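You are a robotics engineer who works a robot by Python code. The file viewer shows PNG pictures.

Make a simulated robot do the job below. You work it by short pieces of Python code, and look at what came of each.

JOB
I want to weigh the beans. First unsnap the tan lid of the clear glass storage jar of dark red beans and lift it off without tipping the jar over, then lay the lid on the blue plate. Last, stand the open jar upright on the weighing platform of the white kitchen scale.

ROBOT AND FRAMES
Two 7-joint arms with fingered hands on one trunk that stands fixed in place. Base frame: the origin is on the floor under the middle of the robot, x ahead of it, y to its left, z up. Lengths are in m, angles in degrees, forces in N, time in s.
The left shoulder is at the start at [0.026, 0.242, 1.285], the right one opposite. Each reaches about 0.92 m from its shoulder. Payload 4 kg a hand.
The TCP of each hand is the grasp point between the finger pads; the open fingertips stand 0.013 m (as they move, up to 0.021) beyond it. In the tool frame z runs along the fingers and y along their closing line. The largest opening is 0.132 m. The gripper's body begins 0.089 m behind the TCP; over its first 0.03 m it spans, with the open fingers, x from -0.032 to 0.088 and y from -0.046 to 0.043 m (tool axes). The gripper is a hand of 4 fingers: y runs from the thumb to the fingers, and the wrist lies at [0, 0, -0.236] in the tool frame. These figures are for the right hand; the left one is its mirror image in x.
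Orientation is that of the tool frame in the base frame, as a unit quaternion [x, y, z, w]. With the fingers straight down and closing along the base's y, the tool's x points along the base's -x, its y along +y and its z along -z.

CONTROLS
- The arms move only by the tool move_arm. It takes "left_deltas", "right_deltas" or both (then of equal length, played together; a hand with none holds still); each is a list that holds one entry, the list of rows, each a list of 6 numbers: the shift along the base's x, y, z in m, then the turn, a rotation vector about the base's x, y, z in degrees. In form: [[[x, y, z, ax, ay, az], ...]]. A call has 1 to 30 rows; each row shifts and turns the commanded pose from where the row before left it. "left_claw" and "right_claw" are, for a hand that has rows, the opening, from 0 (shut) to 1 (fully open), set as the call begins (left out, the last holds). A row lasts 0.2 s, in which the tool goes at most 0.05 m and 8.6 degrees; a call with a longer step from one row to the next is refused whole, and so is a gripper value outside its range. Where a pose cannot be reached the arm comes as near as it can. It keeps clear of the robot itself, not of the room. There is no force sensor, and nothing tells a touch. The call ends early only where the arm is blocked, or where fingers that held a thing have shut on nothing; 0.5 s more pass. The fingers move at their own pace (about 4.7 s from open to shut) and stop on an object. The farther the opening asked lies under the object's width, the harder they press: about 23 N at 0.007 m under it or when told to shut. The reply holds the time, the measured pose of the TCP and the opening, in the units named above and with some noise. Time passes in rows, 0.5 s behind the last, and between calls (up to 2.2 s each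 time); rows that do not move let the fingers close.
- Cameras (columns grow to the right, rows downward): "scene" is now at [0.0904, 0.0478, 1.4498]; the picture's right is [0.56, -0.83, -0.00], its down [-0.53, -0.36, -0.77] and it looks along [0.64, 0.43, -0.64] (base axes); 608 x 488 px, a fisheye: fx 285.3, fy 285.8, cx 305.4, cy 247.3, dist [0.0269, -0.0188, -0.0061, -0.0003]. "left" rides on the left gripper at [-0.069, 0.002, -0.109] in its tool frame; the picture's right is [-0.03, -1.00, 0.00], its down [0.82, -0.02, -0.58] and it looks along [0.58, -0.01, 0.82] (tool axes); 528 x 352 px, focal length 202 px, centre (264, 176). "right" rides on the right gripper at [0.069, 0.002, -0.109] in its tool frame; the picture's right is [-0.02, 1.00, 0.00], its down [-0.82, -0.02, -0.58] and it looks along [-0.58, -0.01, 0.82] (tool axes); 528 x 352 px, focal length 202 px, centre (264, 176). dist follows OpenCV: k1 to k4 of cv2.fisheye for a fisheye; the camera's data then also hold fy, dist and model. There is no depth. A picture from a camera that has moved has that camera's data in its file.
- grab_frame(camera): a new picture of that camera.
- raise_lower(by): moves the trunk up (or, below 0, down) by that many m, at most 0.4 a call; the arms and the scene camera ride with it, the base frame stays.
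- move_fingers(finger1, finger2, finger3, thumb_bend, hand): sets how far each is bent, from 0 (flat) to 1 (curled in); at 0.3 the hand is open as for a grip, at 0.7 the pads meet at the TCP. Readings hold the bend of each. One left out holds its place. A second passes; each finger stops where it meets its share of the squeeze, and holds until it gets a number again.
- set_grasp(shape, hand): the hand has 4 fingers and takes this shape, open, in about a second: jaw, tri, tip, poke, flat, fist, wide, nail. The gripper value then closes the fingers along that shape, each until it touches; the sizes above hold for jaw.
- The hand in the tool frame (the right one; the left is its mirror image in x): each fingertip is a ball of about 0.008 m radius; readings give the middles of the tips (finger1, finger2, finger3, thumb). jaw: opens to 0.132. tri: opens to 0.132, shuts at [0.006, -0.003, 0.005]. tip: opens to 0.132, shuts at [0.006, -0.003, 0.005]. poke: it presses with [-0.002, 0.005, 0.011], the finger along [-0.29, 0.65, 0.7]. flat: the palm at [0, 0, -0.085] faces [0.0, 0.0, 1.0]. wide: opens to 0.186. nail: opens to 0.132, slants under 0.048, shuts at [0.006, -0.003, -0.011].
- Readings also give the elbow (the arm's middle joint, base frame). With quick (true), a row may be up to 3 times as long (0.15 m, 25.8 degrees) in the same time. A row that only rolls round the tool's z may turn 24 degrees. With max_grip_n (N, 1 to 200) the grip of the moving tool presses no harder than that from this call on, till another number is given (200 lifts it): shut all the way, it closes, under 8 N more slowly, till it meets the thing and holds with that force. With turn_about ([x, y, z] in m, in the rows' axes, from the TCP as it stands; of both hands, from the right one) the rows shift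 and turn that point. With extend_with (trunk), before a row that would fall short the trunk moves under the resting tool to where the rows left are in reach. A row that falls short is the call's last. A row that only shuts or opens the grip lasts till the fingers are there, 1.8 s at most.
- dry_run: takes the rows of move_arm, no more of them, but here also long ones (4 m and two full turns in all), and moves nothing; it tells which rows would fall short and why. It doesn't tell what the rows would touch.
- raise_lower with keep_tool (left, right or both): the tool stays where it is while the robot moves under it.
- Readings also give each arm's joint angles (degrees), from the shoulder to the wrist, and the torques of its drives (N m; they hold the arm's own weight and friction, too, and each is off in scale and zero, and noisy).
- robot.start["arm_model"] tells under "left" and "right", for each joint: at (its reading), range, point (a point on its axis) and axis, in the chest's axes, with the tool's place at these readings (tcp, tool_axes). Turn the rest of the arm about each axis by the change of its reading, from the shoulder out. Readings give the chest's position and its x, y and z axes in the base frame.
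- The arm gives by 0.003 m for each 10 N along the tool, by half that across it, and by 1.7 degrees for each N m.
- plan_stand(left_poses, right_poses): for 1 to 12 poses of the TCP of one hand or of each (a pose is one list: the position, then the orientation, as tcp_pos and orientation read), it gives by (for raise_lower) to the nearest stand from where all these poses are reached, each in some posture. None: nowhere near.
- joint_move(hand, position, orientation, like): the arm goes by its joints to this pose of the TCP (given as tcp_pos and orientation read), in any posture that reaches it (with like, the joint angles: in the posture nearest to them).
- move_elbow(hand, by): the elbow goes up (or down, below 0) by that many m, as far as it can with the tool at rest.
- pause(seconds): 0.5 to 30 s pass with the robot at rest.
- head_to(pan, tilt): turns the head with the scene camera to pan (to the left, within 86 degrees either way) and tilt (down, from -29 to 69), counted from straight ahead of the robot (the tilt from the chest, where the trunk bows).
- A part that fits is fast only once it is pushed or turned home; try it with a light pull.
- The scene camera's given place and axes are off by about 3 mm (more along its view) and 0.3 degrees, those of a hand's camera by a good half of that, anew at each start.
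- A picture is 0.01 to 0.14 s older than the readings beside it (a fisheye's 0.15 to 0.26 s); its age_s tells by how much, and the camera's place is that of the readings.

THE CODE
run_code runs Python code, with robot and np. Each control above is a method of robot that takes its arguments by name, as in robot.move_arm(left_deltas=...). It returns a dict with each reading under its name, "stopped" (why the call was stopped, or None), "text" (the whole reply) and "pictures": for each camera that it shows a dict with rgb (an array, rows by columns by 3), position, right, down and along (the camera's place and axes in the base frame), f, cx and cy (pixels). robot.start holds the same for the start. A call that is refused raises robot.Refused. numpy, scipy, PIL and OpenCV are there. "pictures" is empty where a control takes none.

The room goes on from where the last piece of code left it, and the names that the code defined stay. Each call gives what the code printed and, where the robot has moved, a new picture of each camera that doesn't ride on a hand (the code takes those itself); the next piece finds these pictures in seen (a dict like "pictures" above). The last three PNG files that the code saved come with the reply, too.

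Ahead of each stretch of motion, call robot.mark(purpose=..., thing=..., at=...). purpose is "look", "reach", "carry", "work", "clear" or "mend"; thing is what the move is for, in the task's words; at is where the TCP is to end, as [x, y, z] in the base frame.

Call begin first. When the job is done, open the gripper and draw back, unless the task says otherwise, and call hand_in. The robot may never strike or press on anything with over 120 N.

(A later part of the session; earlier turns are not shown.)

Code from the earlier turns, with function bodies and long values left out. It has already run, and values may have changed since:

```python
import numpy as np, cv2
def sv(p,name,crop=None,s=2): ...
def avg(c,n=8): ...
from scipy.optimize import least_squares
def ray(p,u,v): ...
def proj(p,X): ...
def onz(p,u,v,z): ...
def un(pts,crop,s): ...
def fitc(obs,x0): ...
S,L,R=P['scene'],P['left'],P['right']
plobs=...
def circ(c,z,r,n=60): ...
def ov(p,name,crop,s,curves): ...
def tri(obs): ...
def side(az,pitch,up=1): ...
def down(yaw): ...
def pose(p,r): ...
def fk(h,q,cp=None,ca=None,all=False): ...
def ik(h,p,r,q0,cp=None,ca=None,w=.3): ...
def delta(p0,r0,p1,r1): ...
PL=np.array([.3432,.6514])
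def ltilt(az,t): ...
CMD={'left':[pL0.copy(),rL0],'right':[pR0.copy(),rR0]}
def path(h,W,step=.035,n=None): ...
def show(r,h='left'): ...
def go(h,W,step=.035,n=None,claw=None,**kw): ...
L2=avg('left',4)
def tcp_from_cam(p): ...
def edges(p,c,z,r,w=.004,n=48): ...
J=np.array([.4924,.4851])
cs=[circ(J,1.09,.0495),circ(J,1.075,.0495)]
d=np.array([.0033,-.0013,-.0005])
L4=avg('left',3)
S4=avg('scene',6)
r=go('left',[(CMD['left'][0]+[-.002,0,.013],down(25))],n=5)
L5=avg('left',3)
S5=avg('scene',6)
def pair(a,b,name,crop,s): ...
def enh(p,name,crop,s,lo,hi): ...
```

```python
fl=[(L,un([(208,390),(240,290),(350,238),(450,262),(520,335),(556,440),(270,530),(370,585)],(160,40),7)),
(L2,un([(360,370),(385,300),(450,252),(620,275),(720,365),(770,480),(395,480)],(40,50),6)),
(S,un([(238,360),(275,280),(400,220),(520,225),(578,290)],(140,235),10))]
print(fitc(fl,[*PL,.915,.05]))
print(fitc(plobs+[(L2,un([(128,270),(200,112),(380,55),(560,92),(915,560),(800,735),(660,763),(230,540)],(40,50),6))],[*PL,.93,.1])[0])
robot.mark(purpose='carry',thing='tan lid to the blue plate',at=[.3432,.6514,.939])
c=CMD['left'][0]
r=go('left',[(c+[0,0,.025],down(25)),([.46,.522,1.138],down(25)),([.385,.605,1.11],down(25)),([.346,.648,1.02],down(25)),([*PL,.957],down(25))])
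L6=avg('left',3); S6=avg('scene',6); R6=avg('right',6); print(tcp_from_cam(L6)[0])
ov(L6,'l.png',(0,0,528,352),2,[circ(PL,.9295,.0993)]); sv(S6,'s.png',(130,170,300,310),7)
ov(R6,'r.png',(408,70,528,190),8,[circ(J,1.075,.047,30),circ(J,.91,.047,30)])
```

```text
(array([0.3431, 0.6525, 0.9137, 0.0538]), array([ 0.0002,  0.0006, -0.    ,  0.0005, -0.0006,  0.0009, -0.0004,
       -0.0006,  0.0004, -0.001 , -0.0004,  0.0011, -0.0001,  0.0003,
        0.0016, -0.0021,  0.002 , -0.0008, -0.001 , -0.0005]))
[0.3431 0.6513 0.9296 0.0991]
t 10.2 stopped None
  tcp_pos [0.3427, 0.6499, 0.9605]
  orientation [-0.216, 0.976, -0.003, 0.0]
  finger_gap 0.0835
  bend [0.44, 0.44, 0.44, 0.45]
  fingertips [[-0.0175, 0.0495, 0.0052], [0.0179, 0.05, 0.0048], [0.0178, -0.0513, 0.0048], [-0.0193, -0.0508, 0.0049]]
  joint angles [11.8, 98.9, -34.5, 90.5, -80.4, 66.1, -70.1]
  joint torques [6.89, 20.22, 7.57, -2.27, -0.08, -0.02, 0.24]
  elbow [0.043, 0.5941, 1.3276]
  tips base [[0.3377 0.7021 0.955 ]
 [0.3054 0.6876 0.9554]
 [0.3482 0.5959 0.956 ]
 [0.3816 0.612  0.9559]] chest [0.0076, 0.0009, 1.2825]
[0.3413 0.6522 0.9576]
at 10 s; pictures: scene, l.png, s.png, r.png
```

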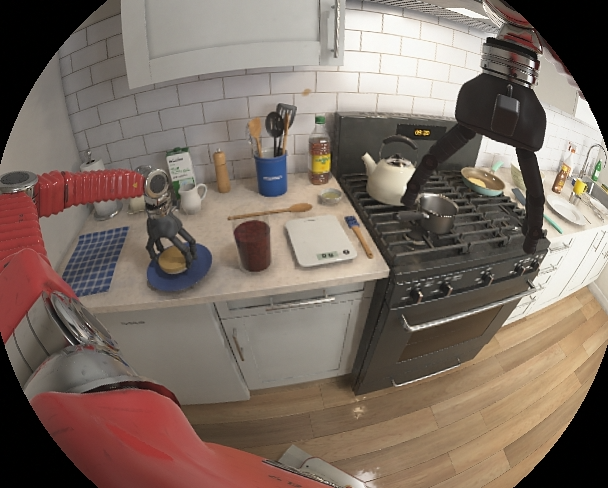

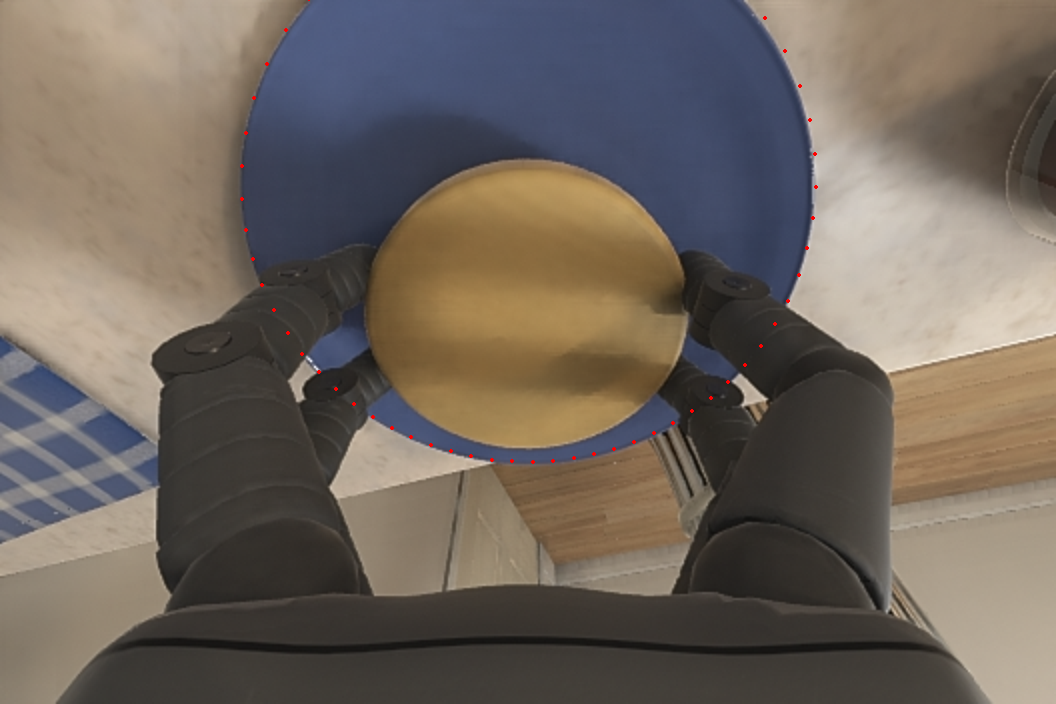

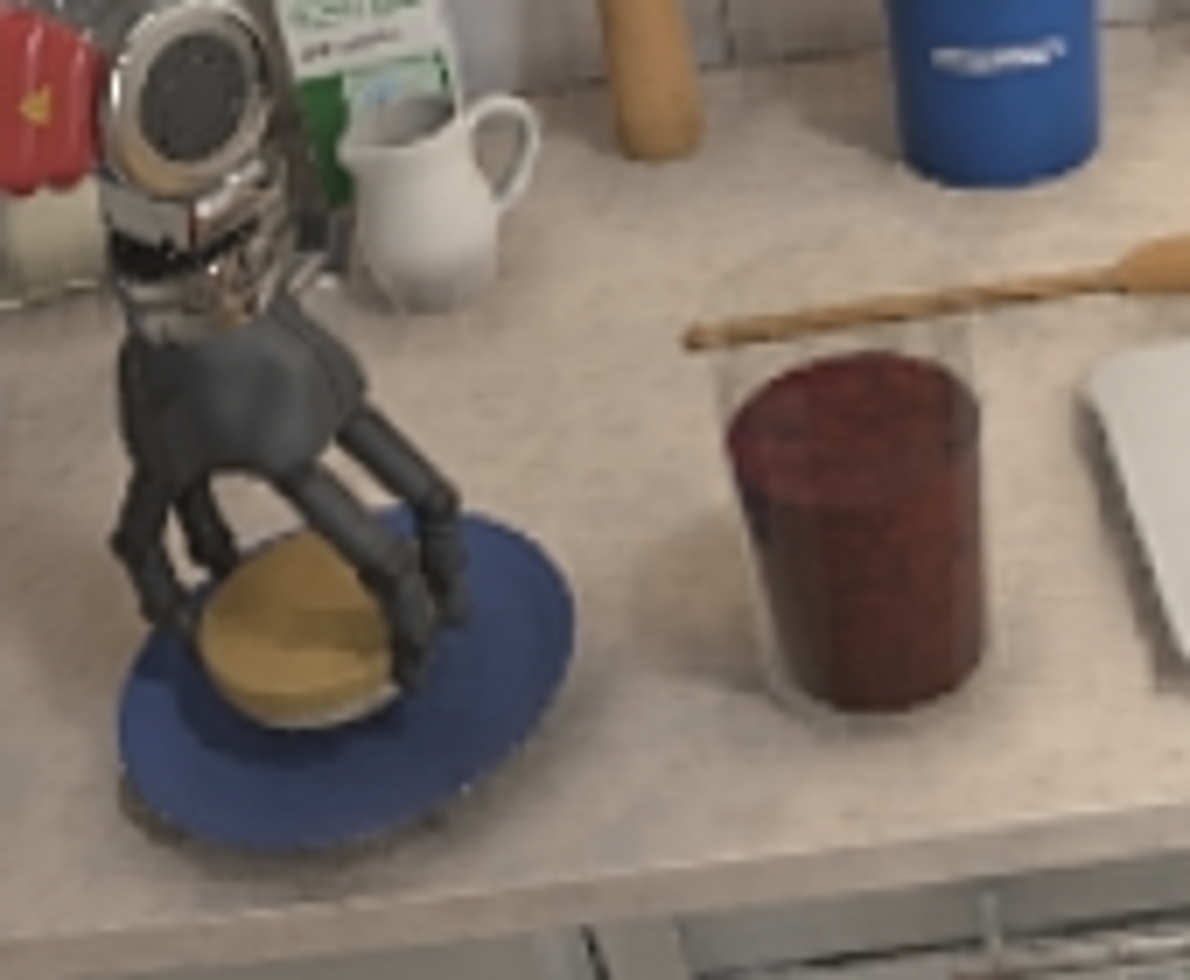

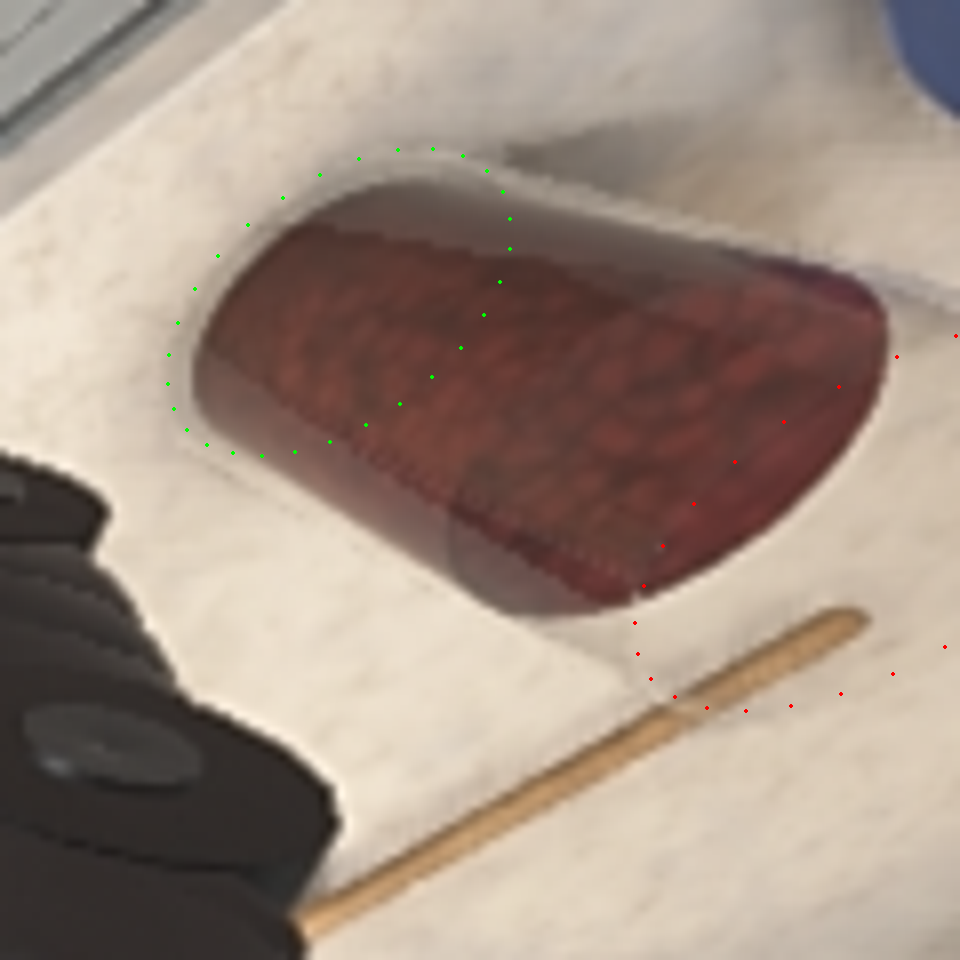

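```python
robot.mark(purpose='carry',thing='tan lid to the blue plate',at=[.3432,.6514,.937])
r=go('left',[([.344,.6512,.9362],down(25))],n=4)
L7=avg('left',3); S7=avg('scene',6); print(tcp_from_cam(L7)[0])
pair(L6,L7,'l.png',(140,20,390,260),2.6); pair(S6,S7,'s.png',(140,215,220,300),8)
g=ltilt(20,25); zt=g.apply([0,0,1]); G=np.r_[J,1.047]-.005*zt
SC=np.array([.677,.401]); g2=ltilt(12,25); G2=np.r_[SC,1.065]-.005*g2.apply([0,0,1])
W=[tuple(CMD['left']),([*PL,1.0],down(25)),([.385,.59,1.115],ltilt(22,12)),(G+[-.015,-.005,.07],g),(G,g),(G+[0,0,.045],g),(G2+[0,0,.03],g2),(G2,g2),(G2+[-.02,0,.07],g2)]
print(robot.dry_run(left_deltas=[[delta(np.array(a[0]),a[1],b[0],b[1]) for a,b in zip(W,W[1:])]])['text'])
```

```text
t 11.5 stopped None
  tcp_pos [0.3442, 0.6503, 0.9379]
  orientation [-0.216, 0.976, -0.003, 0.001]
  finger_gap 0.0835
  bend [0.44, 0.44, 0.44, 0.45]
  fingertips [[-0.0175, 0.0495, 0.0052], [0.0179, 0.05, 0.0048], [0.0178, -0.0513, 0.0048], [-0.0193, -0.0508, 0.0049]]
  joint angles [10.9, 96.3, -34.5, 89.3, -82.5, 65.2, -69.9]
  joint torques [6.87, 20.35, 7.27, -2.05, 0.0, 0.02, 0.21]
  elbow [0.0483, 0.5937, 1.3119]
  tips base [[0.3392 0.7025 0.9324]
 [0.3069 0.6881 0.9328]
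 [0.3497 0.5963 0.9334]
 [0.3831 0.6124 0.9333]] chest [0.0075, 0.0008, 1.2825]
[0.3424 0.6514 0.938 ]
every row is in reach
left fingertips at the last pose, as now bent (base frame): [[0.662, 0.452, 1.144], [0.63, 0.445, 1.129], [0.651, 0.347, 1.129], [0.684, 0.353, 1.145]]
at 11 s; pictures: scene, l.png, s.png
```

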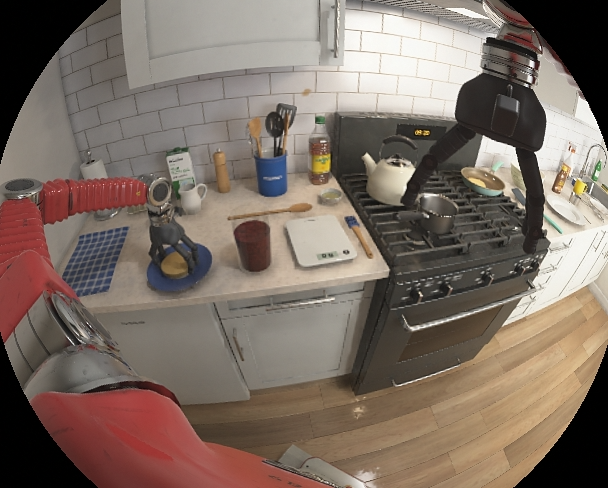

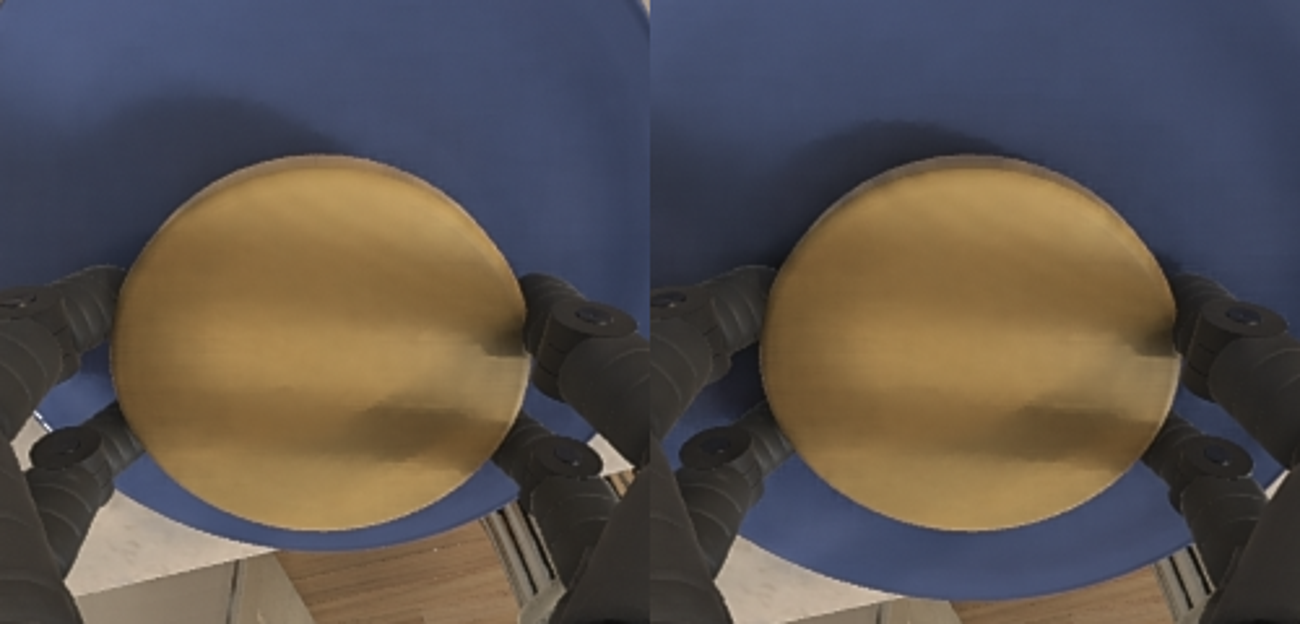

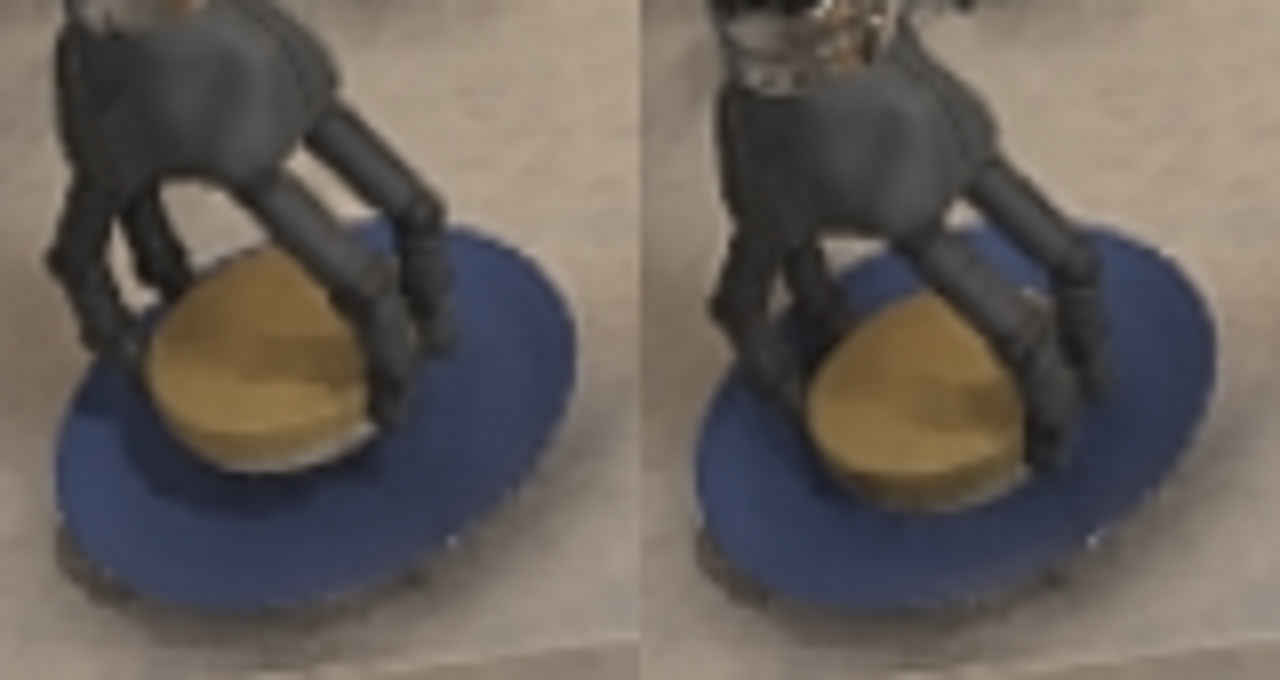

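```python
robot.mark(purpose='clear',thing='tan lid on the blue plate',at=[.3432,.6514,.937])
r=robot.move_arm(left_deltas=[[[0]*6]],left_claw=.82); print(r['left_finger_gap'],r['stopped'],r['left_tcp_pos'])
if r['left_finger_gap']>.1:
    robot.mark(purpose='reach',thing='open glass jar of beans',at=[float(v) for v in G])
    r=go('left',[([.344,.651,.99],down(25)),([.385,.59,1.108],ltilt(22,12)),([.45,.505,1.125],ltilt(20.5,22)),(G+[-.006,-.002,.06],g)],claw=.95)
    L8=avg('left',4); S8=avg('scene',6); print(tcp_from_cam(L8)[0],CMD['left'][0])
    cs=[circ(J,1.076,.0475,40),circ(J,.909,.0475,30)]
    ov(L8,'l.png',(0,0,528,352),3,cs); sv(S8,'s.png',(130,150,300,310),6)
```

```text
0.1078 None [0.3442, 0.6504, 0.938]
t 16.1 stopped None
  tcp_pos [0.4833, 0.4821, 1.1134]
  orientation [-0.171, 0.962, 0.038, 0.211]
  finger_gap 0.125
  bend [0.32, 0.32, 0.32, 0.32]
  fingertips [[-0.0178, 0.0713, 0.0052], [0.0181, 0.0713, 0.0053], [0.0178, -0.0706, 0.0055], [-0.0183, -0.0712, 0.0048]]
  joint angles [-14.3, 114.6, 7.5, 114.6, -93.3, 56.5, -33.6]
  joint torques [10.07, 14.43, 7.69, -3.64, -0.32, -0.25, 0.22]
  elbow [0.0953, 0.5651, 1.4223]
  tips base [[0.4759 0.5553 1.1162]
 [0.4454 0.5441 1.1011]
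 [0.4946 0.4111 1.1009]
 [0.5253 0.4217 1.1166]] chest [0.0079, 0.0007, 1.2829]
[0.4828 0.4837 1.1126] [0.4844 0.4824 1.1115]
at 16 s; pictures: scene, l.png, s.png
```

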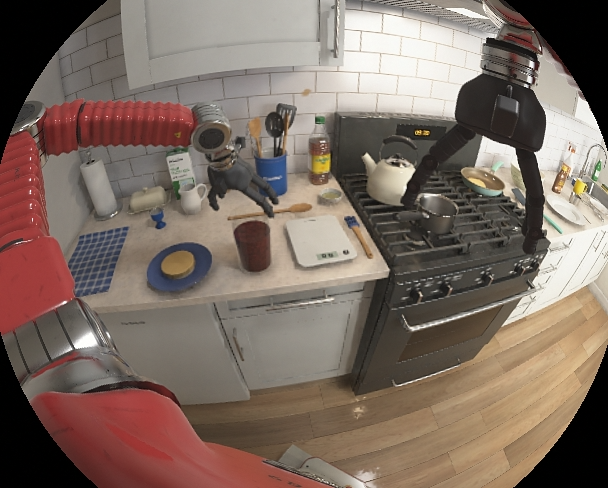

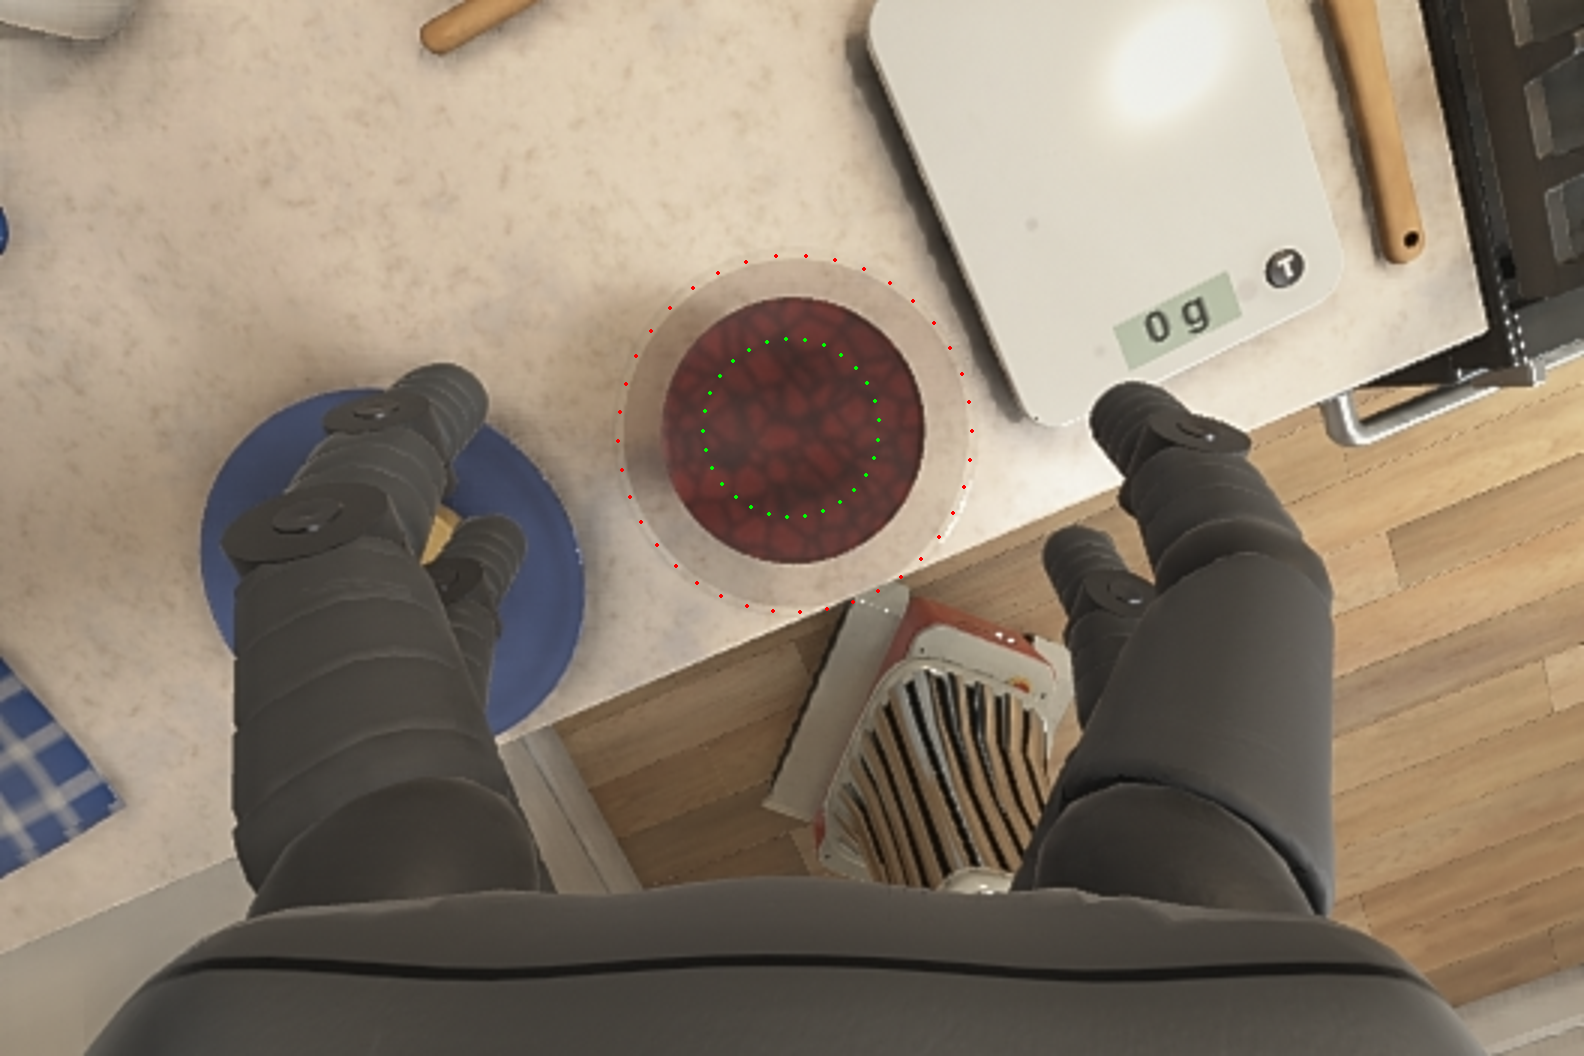

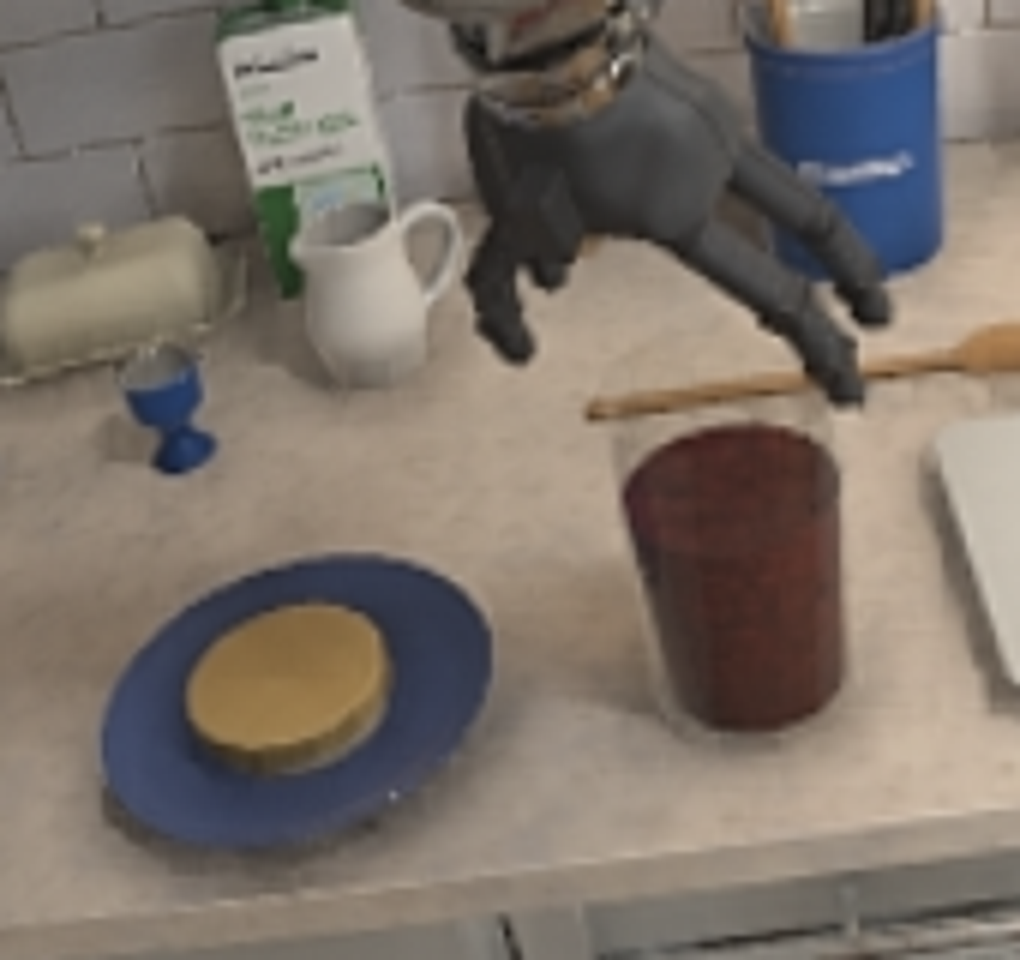

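```python
for a,b,c in [((683,468),(606,446),(1284,267)),((548,497),(727,346),(1195,313)),((1075,632),(178,470),(1487,329)),((905,490),(386,530),(1411,239))]:
    print(tri([(S,un([a],(270,200),9)[0]),(R,un([b],(290,120),9)[0]),(L8,un([c],(0,0),3)[0])]))
print(tri([(S,un([(308,381)],(270,200),9)[0]),(L2,un([(1050,52)],(100,0),4)[0]),(L8,un([(1032,224)],(0,0),3)[0])]))
r=go('left',[(G+[.0025,0,-.001],g)],n=4,claw=.84)
L9=avg('left',3); x=tcp_from_cam(L9)[0]; print('settled',x,'want',G)
d=np.r_[.7*(G-x)[:2],0] if np.linalg.norm((G-x)[:2])>.002 else np.zeros(3)
if np.linalg.norm(d)<.006:
    r=robot.move_arm(left_deltas=[[[*map(float,d),0,0,0]]+[[0]*6]*5],left_claw=0); CMD['left'][0]=CMD['left'][0]+d; show(r)
L10=avg('left',4); S10=avg('scene',6); Gx,Gr=tcp_from_cam(L10); print(Gx,CMD['left'][0])
ov(L10,'l.png',(0,0,528,352),2,cs); pair(S8,S10,'s.png',(200,160,290,285),7)
```

```text
(array([0.6541, 0.291 , 0.9292]), [array([0.8092, 0.1412]), array([ 0.7694, -0.2825]), array([-0.2626, -0.1983])])
(array([0.6196, 0.3203, 0.9276]), [array([0.6362, 0.258 ]), array([ 0.7254, -0.0988]), array([-0.2178, -0.0894])])
(array([0.6762, 0.1613, 0.9083]), [array([0.9684, 0.3665]), array([0.9127, 0.2519]), array([-0.9483,  0.4743])])
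(array([0.6945, 0.231 , 0.9188]), [array([0.6828, 0.4455]), array([0.8044, 0.0518]), array([-0.0554, -0.0915])])
(array([0.6247, 0.4141, 0.9295]), [array([ 0.3615, -0.2674]), array([-0.2215, -0.1258]), array([-0.6895,  0.7487])])
t 17.3 stopped None
  tcp_pos [0.4924, 0.4837, 1.0529]
  orientation [-0.172, 0.961, 0.037, 0.212]
  finger_gap 0.107
  bend [0.4, 0.4, 0.4, 0.37]
  fingertips [[-0.0175, 0.0573, 0.0058], [0.0181, 0.0584, 0.0053], [0.0176, -0.0581, 0.006], [-0.0176, -0.0609, 0.0054]]
  joint angles [-25.2, 114.8, 8.7, 113.4, -100.5, 49.1, -28.2]
  joint torques [11.29, 12.88, 7.12, -2.91, -0.36, -0.12, 0.18]
  elbow [0.119, 0.562, 1.4078]
  tips base [[0.4897 0.5438 1.0549]
 [0.4589 0.5335 1.0404]
 [0.4999 0.4245 1.0402]
 [0.5306 0.4329 1.0555]] chest [0.0077, 0.0008, 1.2829]
settled [0.491  0.4855 1.0521] want [0.4904 0.4844 1.0515]
t 19.6 stopped None
  tcp_pos [0.4922, 0.4832, 1.0528]
  orientation [-0.17, 0.962, 0.039, 0.21]
  finger_gap 0.0862
  bend [0.44, 0.44, 0.44, 0.44]
  fingertips [[-0.0179, 0.0511, 0.005], [0.0179, 0.05, 0.0047], [0.0176, -0.051, 0.0052], [-0.0192, -0.0521, 0.0047]]
  joint angles [-25.4, 115.0, 8.8, 113.4, -100.3, 49.2, -28.2]
  joint torques [11.51, 12.79, 7.08, -3.98, -0.55, 0.15, 0.21]
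  elbow [0.1231, 0.5625, 1.4073]
  tips base [[0.4919 0.5375 1.0559]
 [0.4616 0.5253 1.0412]
 [0.4967 0.4306 1.0405]
 [0.5283 0.4409 1.0564]] chest [0.0078, 0.0007, 1.2829]
[0.4906 0.4845 1.0521] [0.4929 0.4844 1.0505]
at 20 s; pictures: scene, l.png, s.png
```

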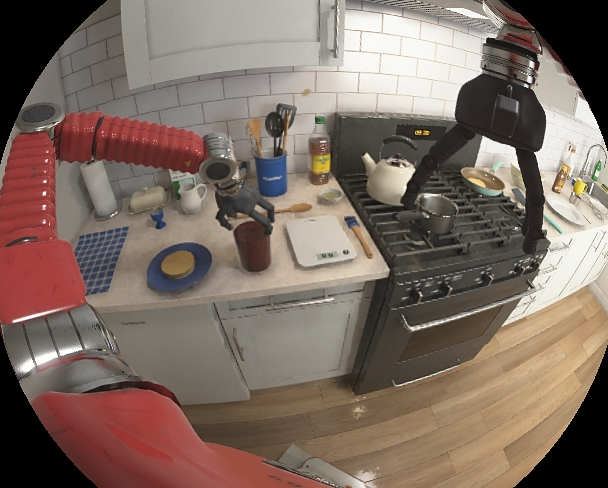

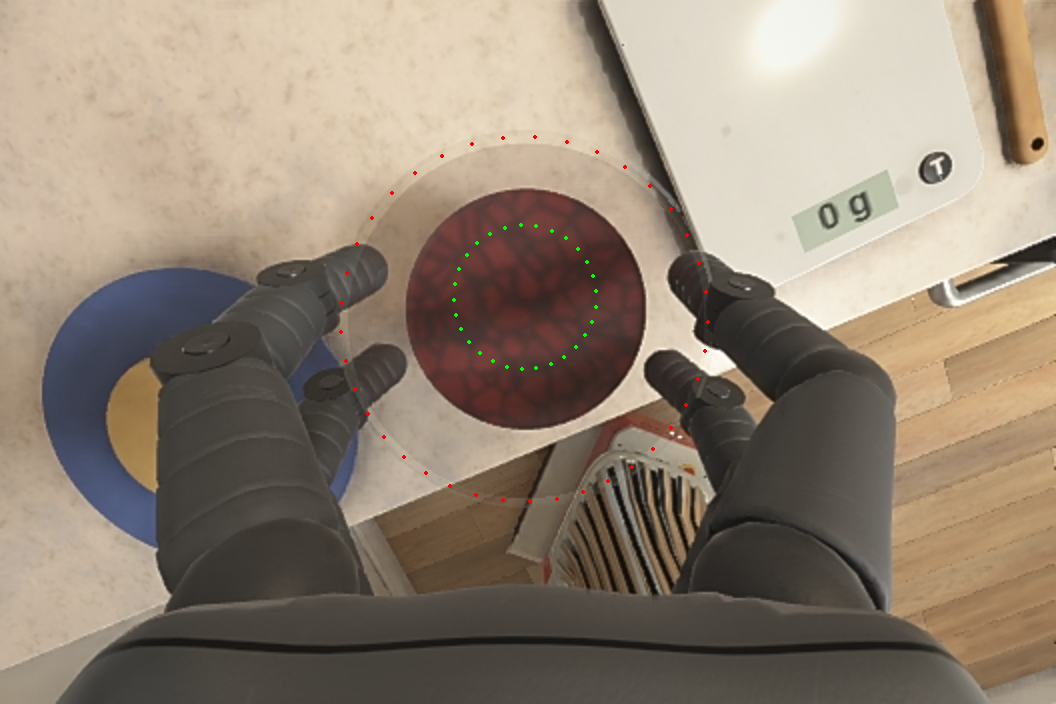

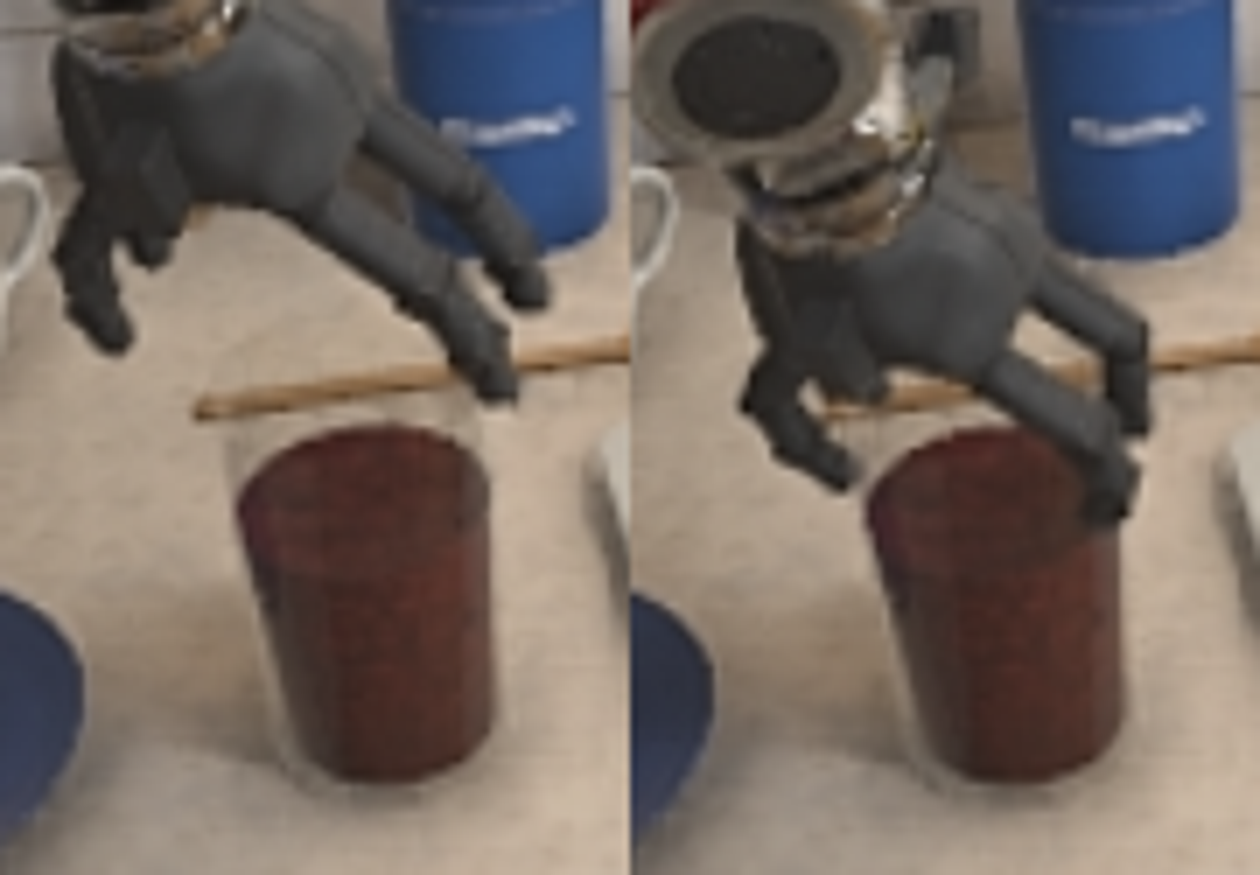

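```python
SC=np.array([.674,.398]); G2=np.r_[SC,1.0676]-.005*g2.apply([0,0,1])
robot.mark(purpose='carry',thing='open jar to the kitchen scale',at=[float(v) for v in G2])
r=go('left',[(CMD['left'][0]+[0,0,.05],g)],n=6)
L11=avg('left',4); S11=avg('scene',6); R11=avg('right',4); x,rr=tcp_from_cam(L11); print(x,np.degrees((rr*Gr.inv()).as_rotvec()))
pair(L10,L11,'l.png',(140,40,390,280),2.6); pair(S10,S11,'s.png',(200,160,290,285),7)
dz=x-Gx; ov(R11,'r.png',(408,70,528,190),7,[circ(J,1.076,.0475,30)+dz,circ(J,.91,.0475,30)+dz])
```

```text
t 21.3 stopped None
  tcp_pos [0.4931, 0.484, 1.1011]
  orientation [-0.171, 0.962, 0.037, 0.21]
  finger_gap 0.0848
  bend [0.44, 0.44, 0.44, 0.45]
  fingertips [[-0.0176, 0.05, 0.0048], [0.0179, 0.05, 0.0047], [0.0176, -0.051, 0.0052], [-0.0186, -0.0512, 0.0054]]
  joint angles [-18.4, 115.5, 8.9, 112.9, -93.6, 54.2, -33.3]
  joint torques [14.93, 16.83, 11.64, -5.19, -1.09, -0.87, 0.24]
  elbow [0.1111, 0.5611, 1.4194]
  tips base [[0.4928 0.5371 1.104 ]
 [0.4624 0.526  1.0893]
 [0.4977 0.4313 1.0891]
 [0.5287 0.4425 1.104 ]] chest [0.0084, -0.0002, 1.2841]
[0.4937 0.4866 1.0991] [-0.1367  0.0153 -0.1204]
at 21 s; pictures: scene, l.png, s.png, r.png
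```

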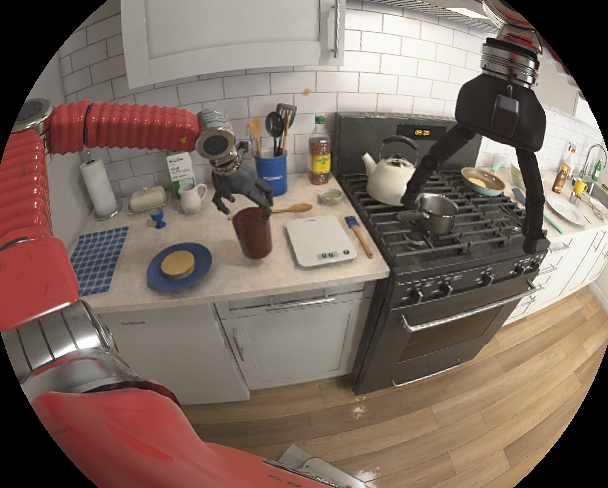

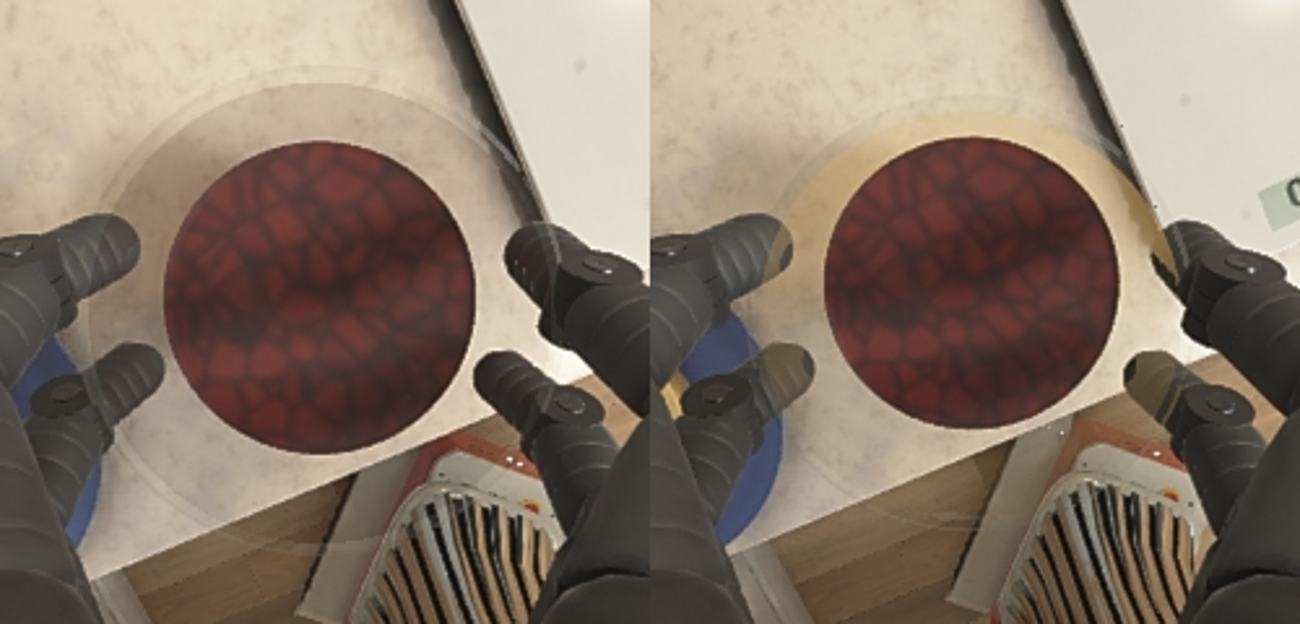

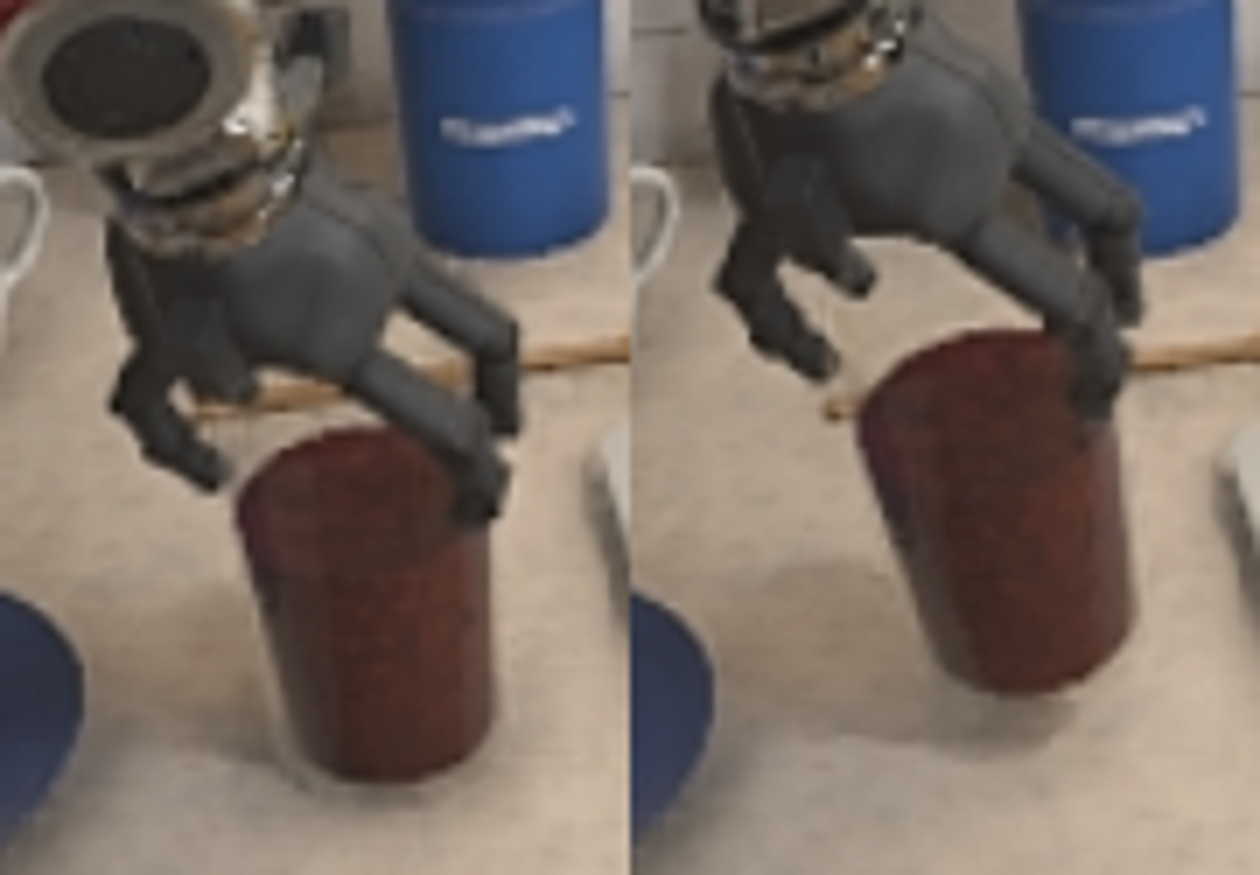

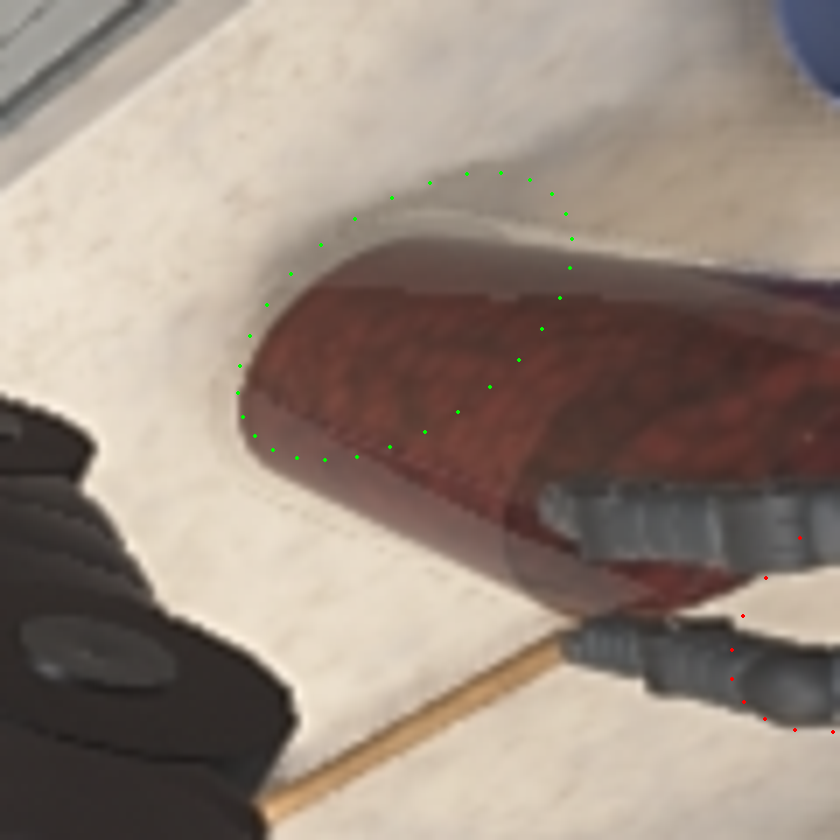

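```python
L12=avg('left',4); S12=avg('scene',6); R12=avg('right',4); x12,r12=tcp_from_cam(L12); print(x12)
def beans(p):
    im=cv2.resize(p['rgb'],None,fx=3,fy=3,interpolation=cv2.INTER_CUBIC).astype(float)
    m=((im[...,1]<105)&(im[...,0]>im[...,1]*1.2)).astype(np.uint8); m=cv2.morphologyEx(m,cv2.MORPH_OPEN,np.ones((7,7)))
    c=max(cv2.findContours(m,cv2.RETR_EXTERNAL,cv2.CHAIN_APPROX_NONE)[0],key=cv2.contourArea); c=cv2.convexHull(c)
    pts=(c[:,0,:]+.5)/3-.5; return pts,cv2.fitEllipse(pts.astype(np.float32))
for p in (L8,L9,L10,L11,L12): print(beans(p)[1])
print(fitc([(p,beans(p)[0]) for p in (L8,L9)]+[(R6,un([(448,520),(500,607),(640,597),(800,500),(888,340),(850,275)],(408,70),8))],[*J,1.03,.045])[0])
pair(L11,L12,'l.png',(140,40,390,280),3); sv(S12,'s.png',(200,160,290,285),8); sv(R12,'r.png',(408,70,528,190),8)
```

```text
[0.4937 0.4866 1.0991]
((263.14434814453125, 143.0970001220703), (88.08277130126953, 90.05174255371094), 83.03440856933594)
((262.8455505371094, 154.49671936035156), (120.01232147216797, 120.44371795654297), 76.59122467041016)
((262.2902526855469, 154.0873565673828), (120.1829833984375, 120.47956848144531), 86.5990982055664)
((263.12969970703125, 148.4849090576172), (112.41625213623047, 113.59519958496094), 90.80133056640625)
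((263.12701416015625, 148.4864044189453), (112.41935729980469, 113.63134765625), 90.80659484863281)
[0.4928 0.4856 1.0207 0.0474]
at 21 s; pictures: l.png, s.png, r.png
```

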